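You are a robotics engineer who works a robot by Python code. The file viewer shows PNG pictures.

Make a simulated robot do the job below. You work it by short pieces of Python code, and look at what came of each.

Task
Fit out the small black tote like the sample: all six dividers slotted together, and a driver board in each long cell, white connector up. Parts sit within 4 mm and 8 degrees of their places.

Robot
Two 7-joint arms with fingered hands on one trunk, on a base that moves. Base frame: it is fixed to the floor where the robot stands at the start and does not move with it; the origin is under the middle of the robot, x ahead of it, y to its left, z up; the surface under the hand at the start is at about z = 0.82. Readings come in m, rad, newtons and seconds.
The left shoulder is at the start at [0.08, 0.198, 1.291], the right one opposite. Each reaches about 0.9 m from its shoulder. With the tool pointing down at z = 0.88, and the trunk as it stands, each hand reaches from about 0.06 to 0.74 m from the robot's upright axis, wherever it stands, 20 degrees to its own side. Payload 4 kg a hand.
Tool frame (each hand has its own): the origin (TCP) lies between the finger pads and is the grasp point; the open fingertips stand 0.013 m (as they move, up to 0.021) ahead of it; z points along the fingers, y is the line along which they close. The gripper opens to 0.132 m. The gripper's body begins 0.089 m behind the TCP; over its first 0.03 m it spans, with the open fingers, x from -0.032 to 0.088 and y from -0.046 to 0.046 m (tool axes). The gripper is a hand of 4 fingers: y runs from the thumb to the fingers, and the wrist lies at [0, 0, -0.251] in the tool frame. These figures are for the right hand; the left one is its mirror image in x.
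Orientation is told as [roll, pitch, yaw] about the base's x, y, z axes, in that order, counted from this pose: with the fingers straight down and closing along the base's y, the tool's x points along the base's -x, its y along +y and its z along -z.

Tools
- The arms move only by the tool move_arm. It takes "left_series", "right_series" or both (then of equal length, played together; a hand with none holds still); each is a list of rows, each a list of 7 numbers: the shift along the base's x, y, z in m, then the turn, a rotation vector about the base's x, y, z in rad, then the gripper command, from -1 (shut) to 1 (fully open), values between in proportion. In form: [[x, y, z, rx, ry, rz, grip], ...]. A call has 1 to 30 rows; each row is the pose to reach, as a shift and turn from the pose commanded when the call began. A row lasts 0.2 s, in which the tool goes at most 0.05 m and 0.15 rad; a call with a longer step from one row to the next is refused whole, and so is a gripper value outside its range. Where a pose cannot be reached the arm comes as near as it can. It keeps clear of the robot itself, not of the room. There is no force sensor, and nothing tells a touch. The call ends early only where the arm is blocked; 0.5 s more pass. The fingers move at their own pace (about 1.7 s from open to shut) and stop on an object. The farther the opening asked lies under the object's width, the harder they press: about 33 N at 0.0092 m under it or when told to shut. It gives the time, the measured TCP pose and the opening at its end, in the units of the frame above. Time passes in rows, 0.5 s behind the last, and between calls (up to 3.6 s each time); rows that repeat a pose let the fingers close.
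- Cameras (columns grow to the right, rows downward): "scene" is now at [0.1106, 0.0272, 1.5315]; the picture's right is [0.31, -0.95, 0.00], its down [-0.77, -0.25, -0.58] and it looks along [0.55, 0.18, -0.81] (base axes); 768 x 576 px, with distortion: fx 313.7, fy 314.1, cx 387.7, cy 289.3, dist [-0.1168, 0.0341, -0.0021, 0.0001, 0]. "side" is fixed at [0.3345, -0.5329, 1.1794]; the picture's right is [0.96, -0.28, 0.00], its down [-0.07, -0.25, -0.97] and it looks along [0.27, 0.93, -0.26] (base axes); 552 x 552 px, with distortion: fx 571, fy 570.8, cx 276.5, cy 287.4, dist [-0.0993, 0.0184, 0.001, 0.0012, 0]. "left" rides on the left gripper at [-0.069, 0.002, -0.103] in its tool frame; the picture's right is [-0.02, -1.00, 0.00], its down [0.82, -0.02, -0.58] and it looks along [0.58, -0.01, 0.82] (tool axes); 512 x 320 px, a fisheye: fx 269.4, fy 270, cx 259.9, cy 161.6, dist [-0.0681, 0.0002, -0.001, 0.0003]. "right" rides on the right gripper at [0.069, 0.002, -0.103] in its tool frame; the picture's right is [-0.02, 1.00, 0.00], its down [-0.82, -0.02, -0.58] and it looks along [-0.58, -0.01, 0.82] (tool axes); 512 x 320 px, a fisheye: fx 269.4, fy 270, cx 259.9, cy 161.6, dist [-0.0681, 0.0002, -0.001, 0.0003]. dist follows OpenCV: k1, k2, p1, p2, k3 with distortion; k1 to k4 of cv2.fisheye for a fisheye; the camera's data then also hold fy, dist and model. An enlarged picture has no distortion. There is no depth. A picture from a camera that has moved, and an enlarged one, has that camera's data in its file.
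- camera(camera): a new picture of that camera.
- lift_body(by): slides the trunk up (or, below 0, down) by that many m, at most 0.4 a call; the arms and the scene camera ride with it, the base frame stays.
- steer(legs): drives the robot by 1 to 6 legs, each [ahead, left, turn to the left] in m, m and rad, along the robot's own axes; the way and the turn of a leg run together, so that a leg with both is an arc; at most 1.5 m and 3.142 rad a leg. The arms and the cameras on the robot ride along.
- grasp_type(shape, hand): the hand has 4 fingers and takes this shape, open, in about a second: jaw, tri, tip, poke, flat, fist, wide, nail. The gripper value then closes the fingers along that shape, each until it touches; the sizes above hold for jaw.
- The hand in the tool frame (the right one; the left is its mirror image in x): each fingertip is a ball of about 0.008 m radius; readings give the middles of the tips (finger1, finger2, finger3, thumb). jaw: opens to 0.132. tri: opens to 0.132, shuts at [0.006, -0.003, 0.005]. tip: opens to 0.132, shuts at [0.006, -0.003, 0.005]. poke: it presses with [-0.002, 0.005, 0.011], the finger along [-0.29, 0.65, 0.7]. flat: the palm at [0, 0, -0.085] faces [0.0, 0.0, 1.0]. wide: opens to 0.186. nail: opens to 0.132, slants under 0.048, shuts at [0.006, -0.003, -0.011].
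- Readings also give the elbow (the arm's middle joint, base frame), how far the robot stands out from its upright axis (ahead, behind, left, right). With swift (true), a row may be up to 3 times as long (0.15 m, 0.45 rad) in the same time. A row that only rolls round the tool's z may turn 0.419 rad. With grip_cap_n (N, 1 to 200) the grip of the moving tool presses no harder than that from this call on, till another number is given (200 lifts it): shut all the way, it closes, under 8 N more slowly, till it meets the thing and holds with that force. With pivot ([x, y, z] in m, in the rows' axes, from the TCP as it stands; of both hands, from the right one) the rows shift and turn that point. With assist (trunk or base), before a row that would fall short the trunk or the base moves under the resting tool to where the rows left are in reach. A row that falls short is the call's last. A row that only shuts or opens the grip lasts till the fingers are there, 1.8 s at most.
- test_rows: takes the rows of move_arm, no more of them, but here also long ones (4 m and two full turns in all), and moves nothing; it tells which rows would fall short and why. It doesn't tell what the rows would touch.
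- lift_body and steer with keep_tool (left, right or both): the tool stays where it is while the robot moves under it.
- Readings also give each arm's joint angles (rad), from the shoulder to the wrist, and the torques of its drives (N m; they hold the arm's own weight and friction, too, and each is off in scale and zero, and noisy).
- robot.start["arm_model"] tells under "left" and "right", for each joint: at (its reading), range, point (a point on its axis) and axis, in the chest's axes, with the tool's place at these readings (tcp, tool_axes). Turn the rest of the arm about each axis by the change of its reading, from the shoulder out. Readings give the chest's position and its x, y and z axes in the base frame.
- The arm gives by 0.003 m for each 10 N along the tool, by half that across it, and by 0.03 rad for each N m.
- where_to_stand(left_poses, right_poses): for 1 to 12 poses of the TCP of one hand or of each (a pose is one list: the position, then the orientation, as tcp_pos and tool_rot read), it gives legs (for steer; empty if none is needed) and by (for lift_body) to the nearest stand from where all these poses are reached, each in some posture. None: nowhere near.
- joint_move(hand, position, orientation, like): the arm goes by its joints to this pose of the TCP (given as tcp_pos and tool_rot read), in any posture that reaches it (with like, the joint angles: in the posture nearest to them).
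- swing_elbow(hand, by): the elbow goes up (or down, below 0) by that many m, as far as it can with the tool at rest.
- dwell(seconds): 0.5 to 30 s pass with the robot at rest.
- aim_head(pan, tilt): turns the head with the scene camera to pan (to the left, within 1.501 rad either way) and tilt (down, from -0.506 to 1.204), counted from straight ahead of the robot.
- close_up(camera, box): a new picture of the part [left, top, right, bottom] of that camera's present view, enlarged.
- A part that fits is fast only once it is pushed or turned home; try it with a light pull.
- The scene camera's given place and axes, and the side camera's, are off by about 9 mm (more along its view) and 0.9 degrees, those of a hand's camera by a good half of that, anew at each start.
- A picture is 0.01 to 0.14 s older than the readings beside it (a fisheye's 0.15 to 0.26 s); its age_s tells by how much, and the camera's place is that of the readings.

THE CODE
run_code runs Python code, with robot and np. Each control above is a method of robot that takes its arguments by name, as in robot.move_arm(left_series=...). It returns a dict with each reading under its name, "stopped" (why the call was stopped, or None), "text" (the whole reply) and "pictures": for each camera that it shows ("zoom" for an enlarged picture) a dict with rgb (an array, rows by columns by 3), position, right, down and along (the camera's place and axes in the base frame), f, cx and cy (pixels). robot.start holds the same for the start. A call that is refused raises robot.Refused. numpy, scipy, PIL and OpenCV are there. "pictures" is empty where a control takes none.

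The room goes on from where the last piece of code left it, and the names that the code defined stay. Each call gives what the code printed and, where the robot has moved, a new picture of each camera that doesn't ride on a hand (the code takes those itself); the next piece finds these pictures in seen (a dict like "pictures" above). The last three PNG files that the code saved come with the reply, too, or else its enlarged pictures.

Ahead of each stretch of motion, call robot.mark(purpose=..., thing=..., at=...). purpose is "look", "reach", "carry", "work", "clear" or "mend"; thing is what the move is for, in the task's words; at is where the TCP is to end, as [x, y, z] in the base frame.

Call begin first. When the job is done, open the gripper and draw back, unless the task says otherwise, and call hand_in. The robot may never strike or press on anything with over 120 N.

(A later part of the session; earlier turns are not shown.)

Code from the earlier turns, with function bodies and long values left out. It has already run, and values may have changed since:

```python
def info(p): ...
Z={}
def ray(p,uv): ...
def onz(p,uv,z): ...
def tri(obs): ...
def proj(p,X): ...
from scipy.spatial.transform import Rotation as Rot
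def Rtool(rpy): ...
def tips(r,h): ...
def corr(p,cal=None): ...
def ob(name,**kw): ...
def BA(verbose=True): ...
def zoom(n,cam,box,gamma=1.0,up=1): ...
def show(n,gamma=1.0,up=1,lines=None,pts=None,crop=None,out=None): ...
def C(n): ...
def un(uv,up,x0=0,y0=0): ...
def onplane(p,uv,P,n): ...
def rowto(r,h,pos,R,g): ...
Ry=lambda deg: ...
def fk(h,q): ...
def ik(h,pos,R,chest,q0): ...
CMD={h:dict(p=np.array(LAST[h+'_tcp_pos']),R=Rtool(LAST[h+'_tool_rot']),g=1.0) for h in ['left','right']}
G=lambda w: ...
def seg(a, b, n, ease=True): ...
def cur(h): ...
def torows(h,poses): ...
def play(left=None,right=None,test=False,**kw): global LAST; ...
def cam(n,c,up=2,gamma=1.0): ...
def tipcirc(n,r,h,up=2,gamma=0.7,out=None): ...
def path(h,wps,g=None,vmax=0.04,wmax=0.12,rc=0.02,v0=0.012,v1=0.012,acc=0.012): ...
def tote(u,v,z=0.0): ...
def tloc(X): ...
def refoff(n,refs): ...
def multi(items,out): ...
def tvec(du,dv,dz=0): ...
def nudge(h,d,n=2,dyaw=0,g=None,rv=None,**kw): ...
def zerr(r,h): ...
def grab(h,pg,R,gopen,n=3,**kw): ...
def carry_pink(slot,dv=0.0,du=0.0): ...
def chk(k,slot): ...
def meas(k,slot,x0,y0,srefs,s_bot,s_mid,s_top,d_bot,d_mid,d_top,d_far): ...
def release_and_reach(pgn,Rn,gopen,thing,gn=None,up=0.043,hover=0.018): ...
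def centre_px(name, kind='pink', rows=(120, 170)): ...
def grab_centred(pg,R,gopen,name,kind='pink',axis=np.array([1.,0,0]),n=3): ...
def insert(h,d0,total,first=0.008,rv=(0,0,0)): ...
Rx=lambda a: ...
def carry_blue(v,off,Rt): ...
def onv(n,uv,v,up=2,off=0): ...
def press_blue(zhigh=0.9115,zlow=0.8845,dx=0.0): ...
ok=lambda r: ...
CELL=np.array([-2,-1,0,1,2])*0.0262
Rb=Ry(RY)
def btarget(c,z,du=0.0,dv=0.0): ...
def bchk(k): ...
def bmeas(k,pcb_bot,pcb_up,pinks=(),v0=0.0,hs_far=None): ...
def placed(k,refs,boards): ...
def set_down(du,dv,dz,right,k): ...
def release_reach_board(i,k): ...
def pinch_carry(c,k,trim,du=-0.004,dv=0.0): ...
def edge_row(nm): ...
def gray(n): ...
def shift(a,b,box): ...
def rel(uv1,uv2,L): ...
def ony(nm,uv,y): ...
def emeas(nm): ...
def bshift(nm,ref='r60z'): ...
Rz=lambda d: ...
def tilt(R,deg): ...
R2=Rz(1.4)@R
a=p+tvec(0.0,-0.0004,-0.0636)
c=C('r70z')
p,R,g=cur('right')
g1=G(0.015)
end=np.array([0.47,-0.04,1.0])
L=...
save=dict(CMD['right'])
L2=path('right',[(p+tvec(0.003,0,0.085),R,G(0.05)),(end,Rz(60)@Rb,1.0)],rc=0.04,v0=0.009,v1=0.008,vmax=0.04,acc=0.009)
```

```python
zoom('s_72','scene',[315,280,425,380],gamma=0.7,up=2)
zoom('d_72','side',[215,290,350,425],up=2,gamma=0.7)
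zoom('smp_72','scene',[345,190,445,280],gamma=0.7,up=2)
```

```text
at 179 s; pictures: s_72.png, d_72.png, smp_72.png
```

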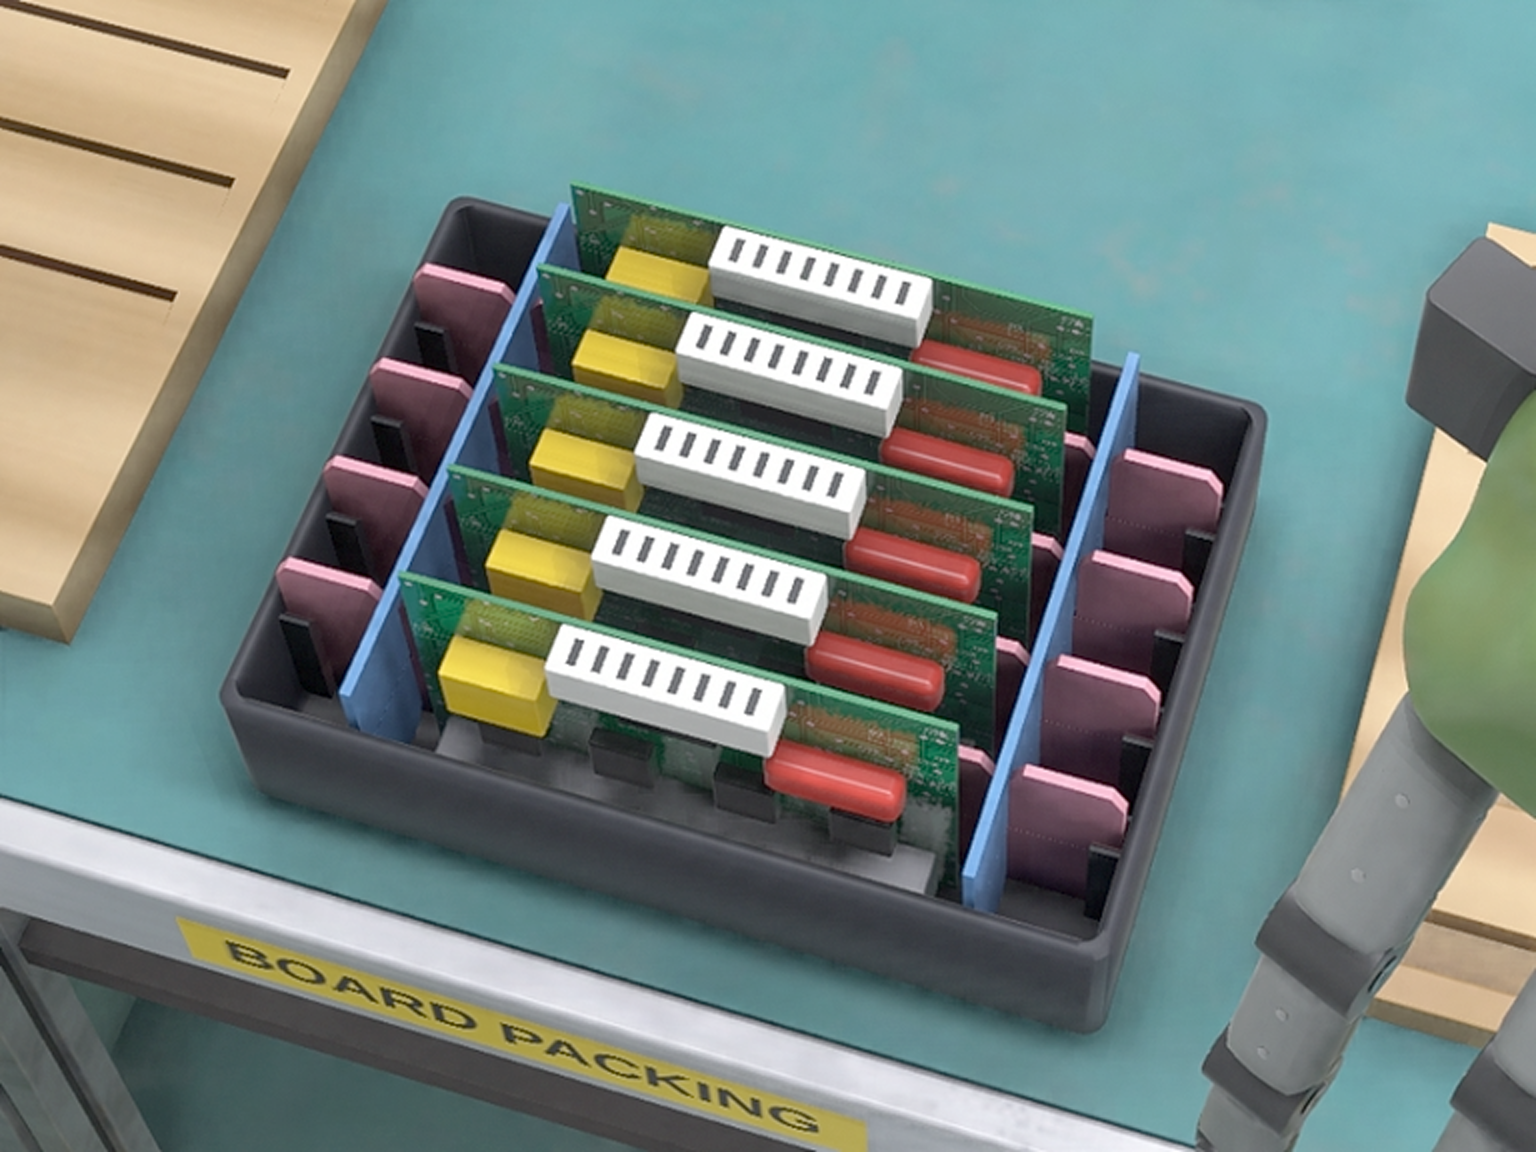

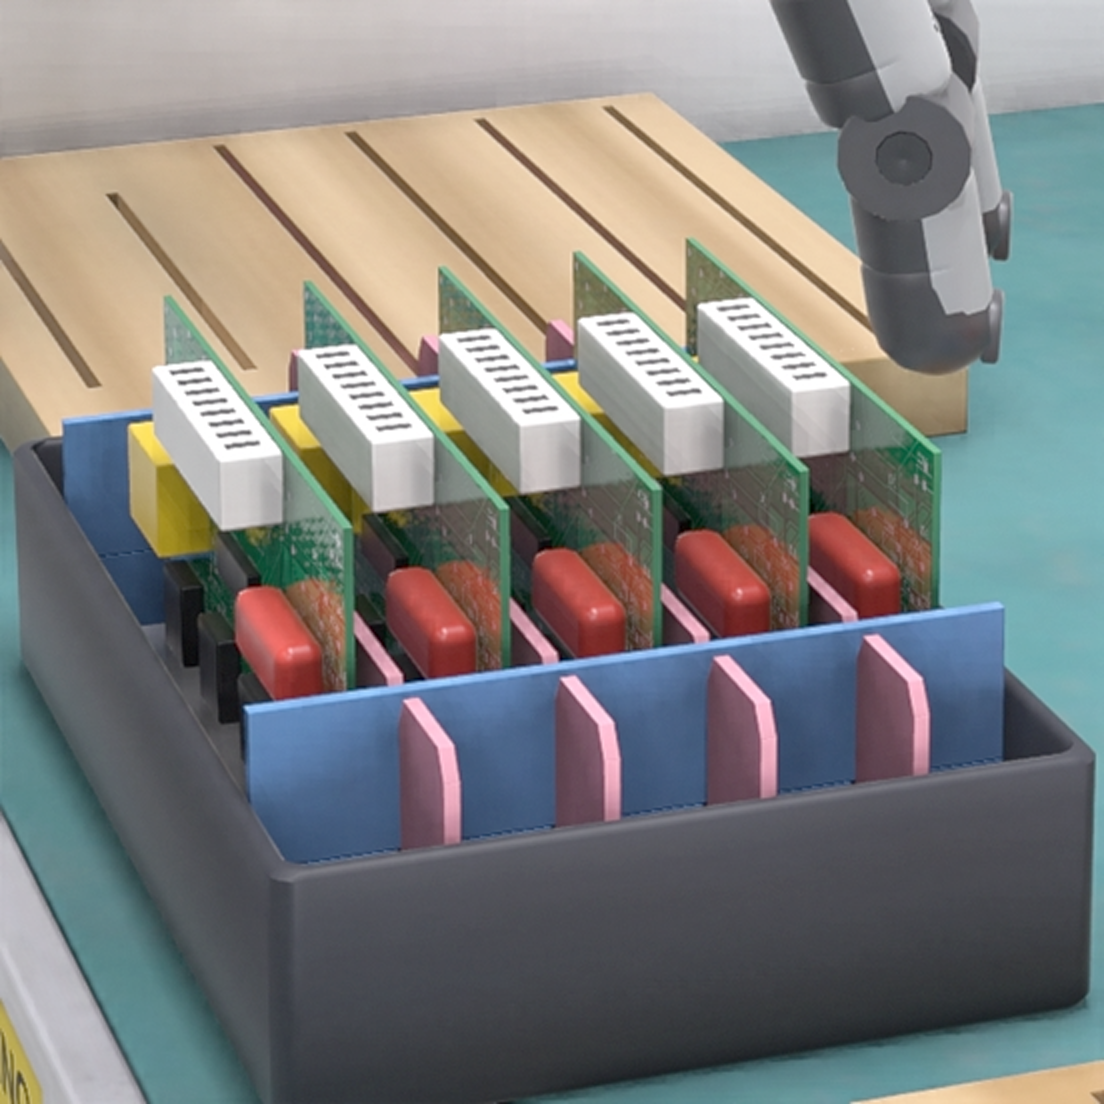

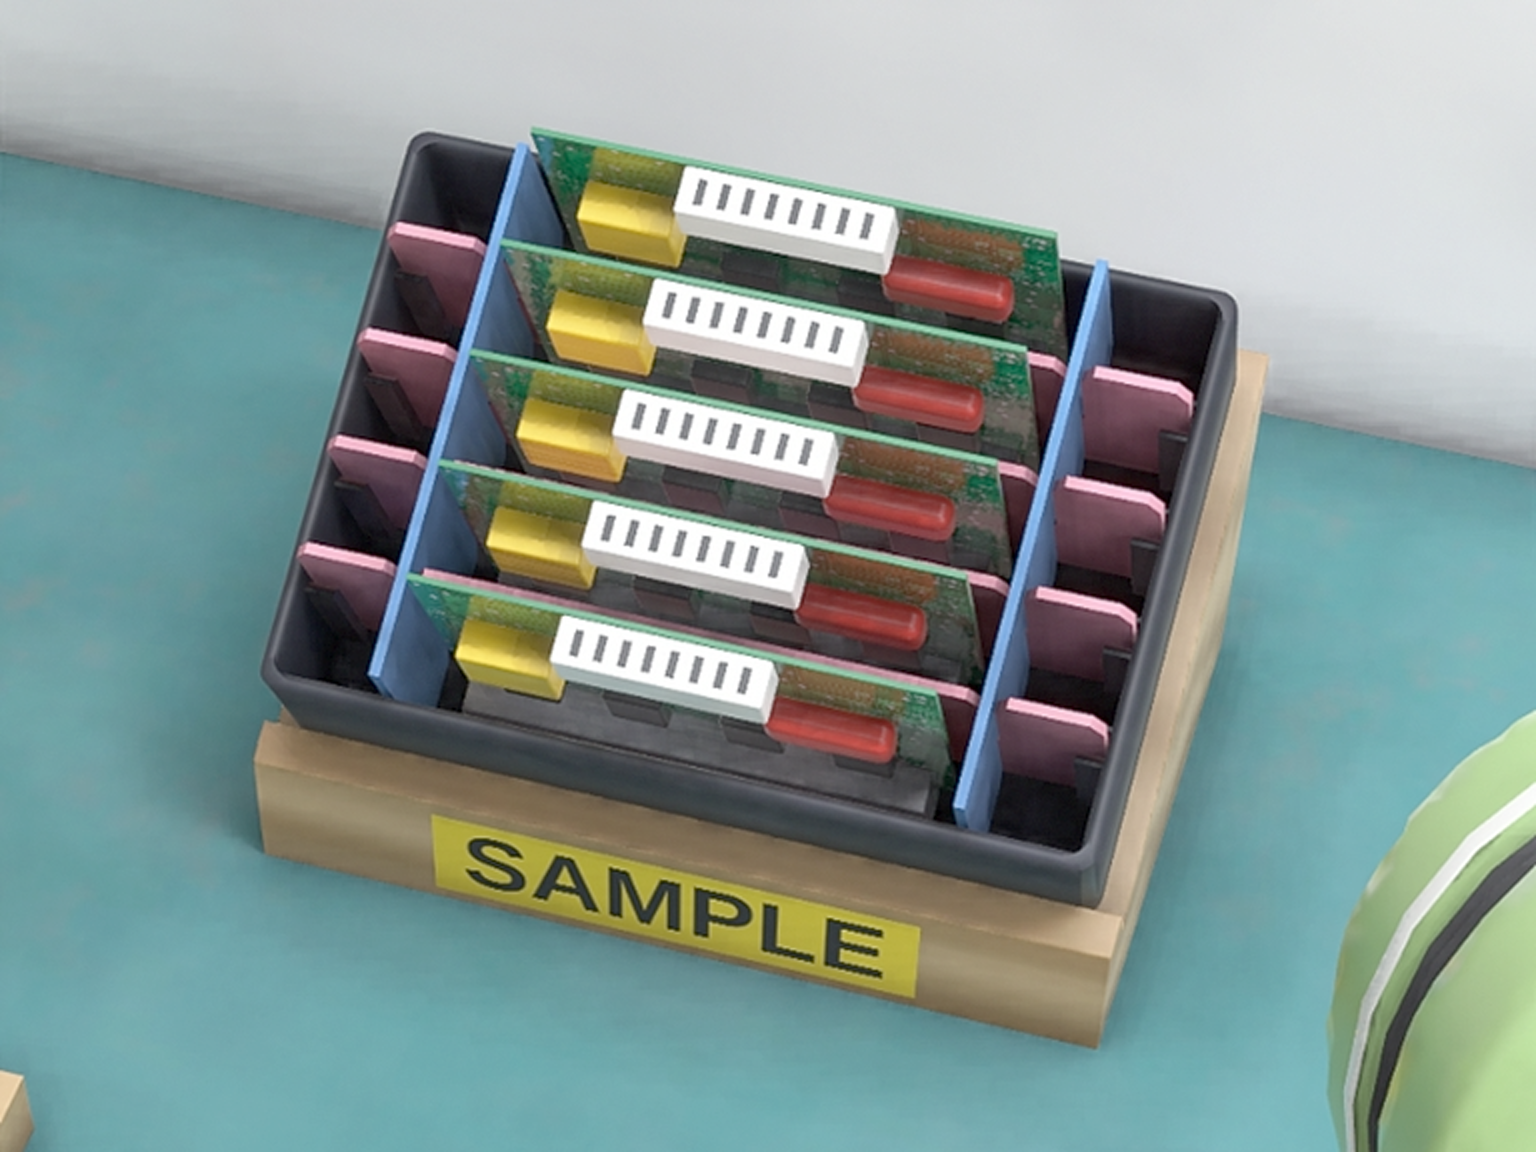

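```python
placed(72,[(563,205),(1133,354),(347,694),(969,876)],{4:((571,185),(1092,316)),3:((538,266),(1066,405)),2:((494,365),(1032,508)),1:((449,467),(996,613)),0:((400,574),(958,726))})
for c,(n,f,lo) in {0:((348,529),(167,297),(350,685)),1:((505,508),(308,283),(505,665)),2:((657,488),(442,268),(657,645)),3:((804,468),(577,253),(803,625)),4:((937,451),(690,239),(935,606))}.items():
    a=onv('d_72',n,-0.0603);b=onv('d_72',f,0.0603);l=onv('d_72',lo,-0.0603)
    print(c,'du',round(((a[0]+b[0])/2-CELL[c]-0.0057)*1000,1),'top z',a[2].round(4),b[2].round(4),'lean',round(np.degrees(np.arctan2(a[0]-l[0],a[2]-l[2])),1))
```

```text
s_72 ref offsets [[-2.1, 2.1], [-4.1, 2.0], [-1.2, 1.3], [-2.2, 2.7]]
cell 4 du mm -2.2 dv mm 0.4 yaw 0.47 len 0.1204
cell 3 du mm 1.2 dv mm -0.3 yaw 0.01 len 0.1205
cell 2 du mm 1.1 dv mm -0.3 yaw 0.18 len 0.1206
cell 1 du mm 1.3 dv mm -0.2 yaw 0.43 len 0.1203
cell 0 du mm 0.9 dv mm 0.0 yaw 0.45 len 0.1206
0 du 0.4 top z 0.9033 0.9032 lean 0.2
1 du 0.7 top z 0.9036 0.903 lean 0.4
2 du 0.5 top z 0.9038 0.9031 lean -0.1
3 du 0.4 top z 0.9041 0.9032 lean -0.3
4 du -2.7 top z 0.9042 0.9036 lean -0.3
at 179 s; pictures: none, as the robot has not moved
```

```python
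zoom('smp_side','side',[425,245,535,355],up=2,gamma=0.7)
zoom('far_side','side',[285,310,345,400],up=2,gamma=0.7)
```

```text
at 179 s; pictures: smp_side.png, far_side.png
```

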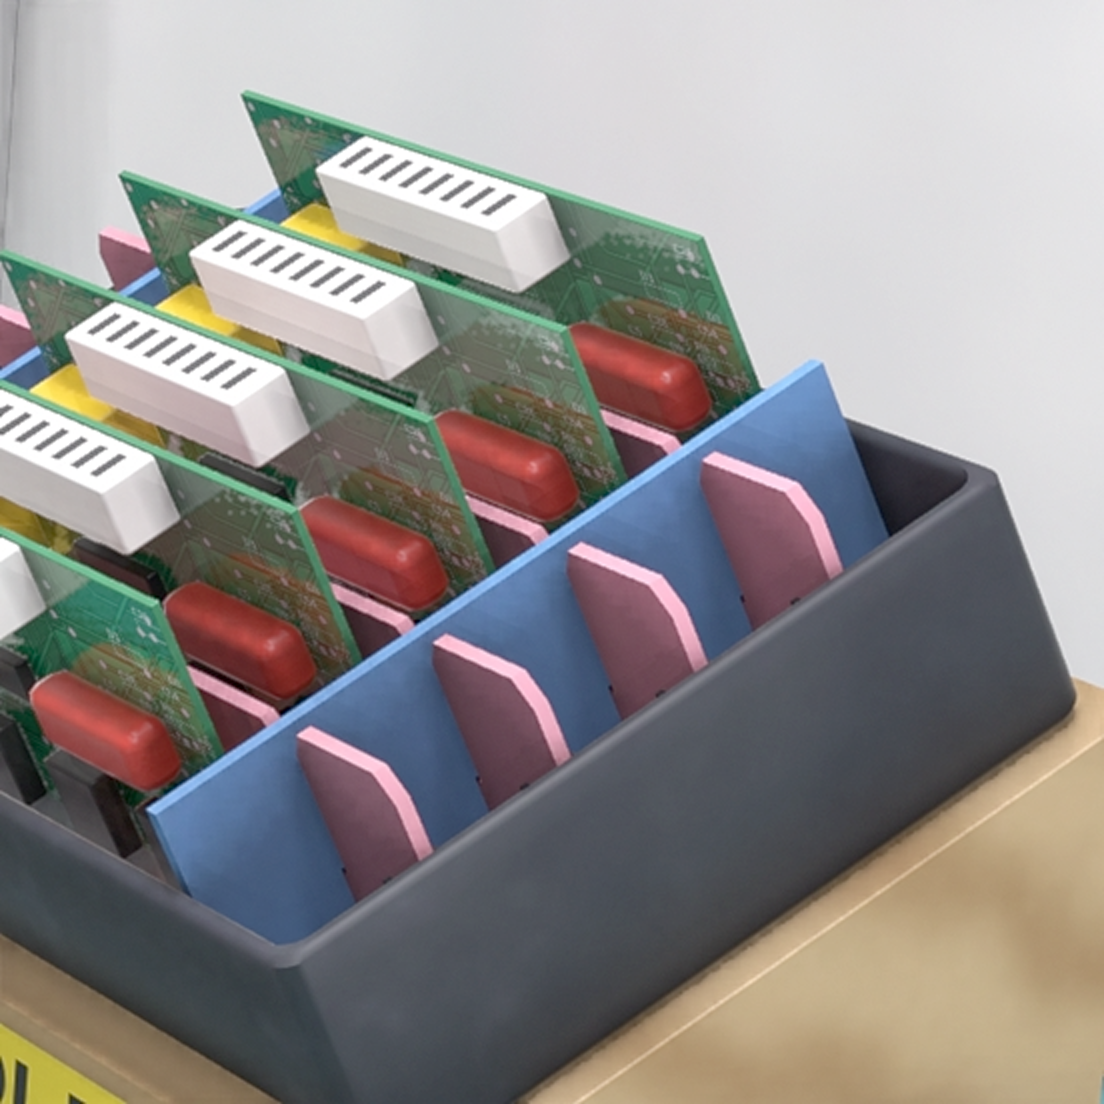

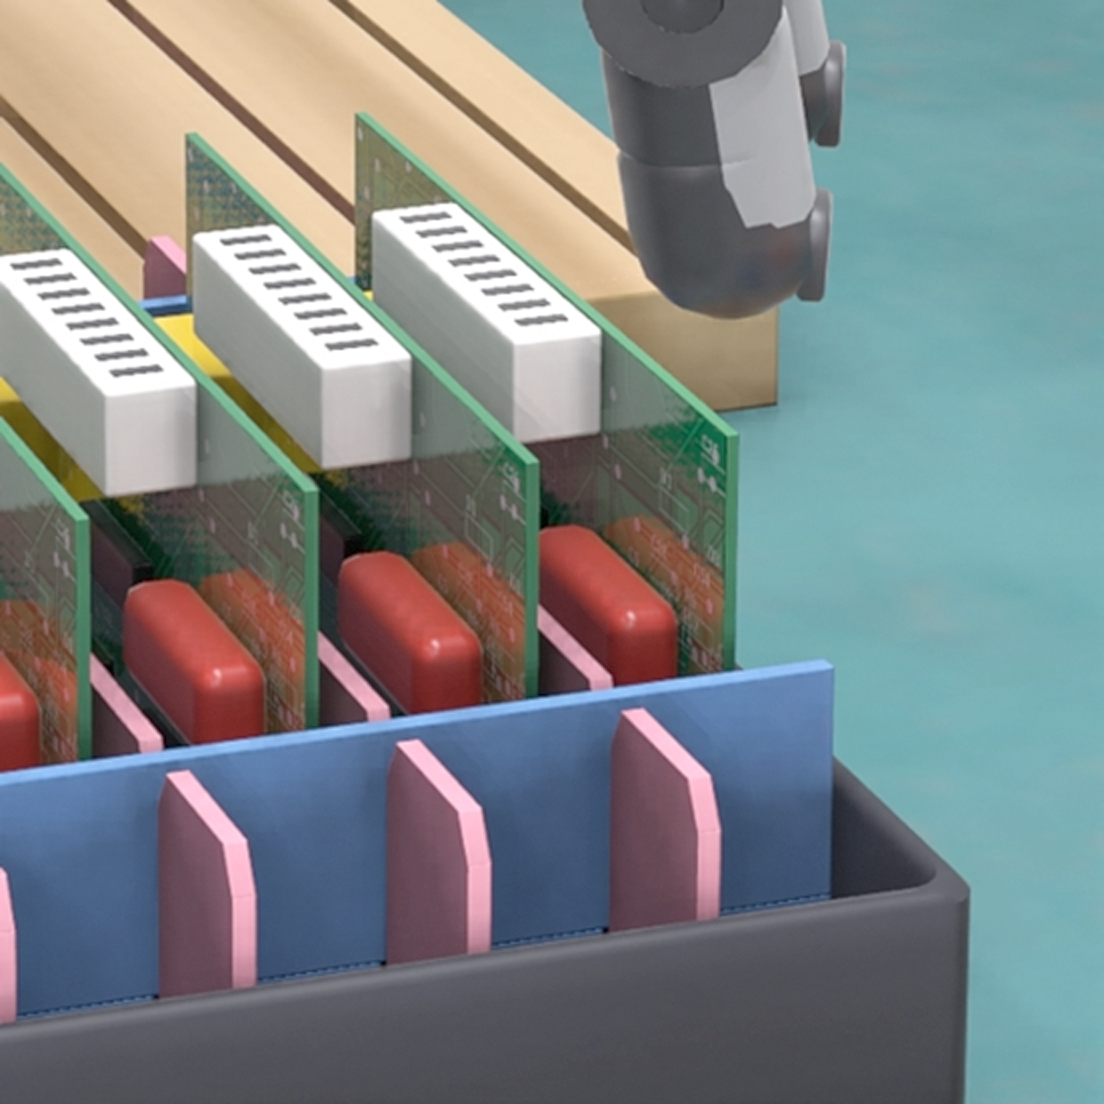

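```python
from scipy.optimize import least_squares
def fit(obs,x0):
    def model(x,kind,i,s):
        if kind=='blue': return np.array([i*0.0649,s*0.0686,0.0])
        if kind=='pink': return np.array([(i-1.5)*0.0262,s*0.0735,0.0])
        return np.array([CELL[i]+x[9+i],s*0.0602+x[14],x[15]])
    def res(x):
        R=Rot.from_rotvec(x[3:6]).as_matrix();out=[]
        for nm,kind,i,s,uv in obs:
            P=R@model(x,kind,i,s)+x[:3]+(x[6:9] if Z[nm]['cam']=='side' else 0)
            out+=list(proj(C(nm),P[None])[0]-un(uv,2))
        return np.r_[out,x[6:9]*200]
    s=least_squares(res,np.r_[x0,np.zeros(3),[0.0057]*5,0,0.025],x_scale=0.01)
    print('tilt',np.degrees(s.x[3:6]).round(1),'rms',np.sqrt(np.mean(s.fun**2)).round(2),'u off mm',(s.x[9:14]*1000).round(1),'v',(s.x[14]*1000).round(1),'h',(s.x[15]*1000).round(1));return s.x
S='smp_72';D='smp_side'
o=[(S,'blue',1,1,(522,146)),(S,'blue',1,-1,(1102,261)),(S,'blue',-1,1,(375,675)),(S,'blue',-1,-1,(961,807))]
for i,(l,r_) in {4:((533,128),(1057,233)),3:((502,241),(1027,346)),2:((471,351),(997,459)),1:((440,462),(967,573)),0:((408,574),(936,692))}.items(): o+=[(S,'b',i,1,l),(S,'b',i,-1,r_)]
o+=[(D,'blue',1,-1,(815,361)),(D,'blue',-1,-1,(152,810))]+[(D,'pink',i,-1,uv) for i,uv in enumerate([(307,731),(444,638),(579,546),(712,456)])]
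o+=[(D,'b',i,-1,uv) for i,uv in enumerate([(156,603),(295,511),(432,419),(567,329),(701,239)])]+[(D,'b',4,1,(244,93)),(D,'b',3,1,(123,173))]
xs=fit(o,[0.76,0.2,0.93,0,-0.45,0])
S='s_72';D='d_72'
o=[(S,'blue',1,1,(563,205)),(S,'blue',1,-1,(1133,354)),(S,'blue',-1,1,(347,694)),(S,'blue',-1,-1,(969,876))]
for i,(l,r_) in {4:((571,185),(1092,316)),3:((538,266),(1066,405)),2:((494,365),(1032,508)),1:((449,467),(996,613)),0:((400,574),(958,726))}.items(): o+=[(S,'b',i,1,l),(S,'b',i,-1,r_)]
o+=[(D,'blue',1,-1,(1001,605)),(D,'blue',-1,-1,(247,707))]+[(D,'pink',i,-1,uv) for i,uv in enumerate([(413,700),(568,678),(722,657),(873,636)])]
o+=[(D,'b',i,-1,uv) for i,uv in enumerate([(348,529),(505,508),(657,488),(804,468),(937,451)])]+[(D,'b',4,1,(690,239)),(D,'b',3,1,(577,253))]
xt=fit(o,[0.546,0.186,0.878,0,0,0])
print('mine - sample mm',((xt[9:14]-xs[9:14])*1000).round(1))
```

```text
tilt [  0.3 -27.9   1.5] rms 0.5 u off mm [5.  5.6 5.9 6.  6.4] v 0.1 h 24.9
tilt [-0.1 -0.2  1.2] rms 0.64 u off mm [6.7 7.  6.8 6.8 3.6] v -0.2 h 25.2
mine - sample mm [ 1.7  1.4  0.9  0.8 -2.8]
at 179 s; pictures: none, as the robot has not moved
```

Request:
hand_in()

```text
Handed in.
```

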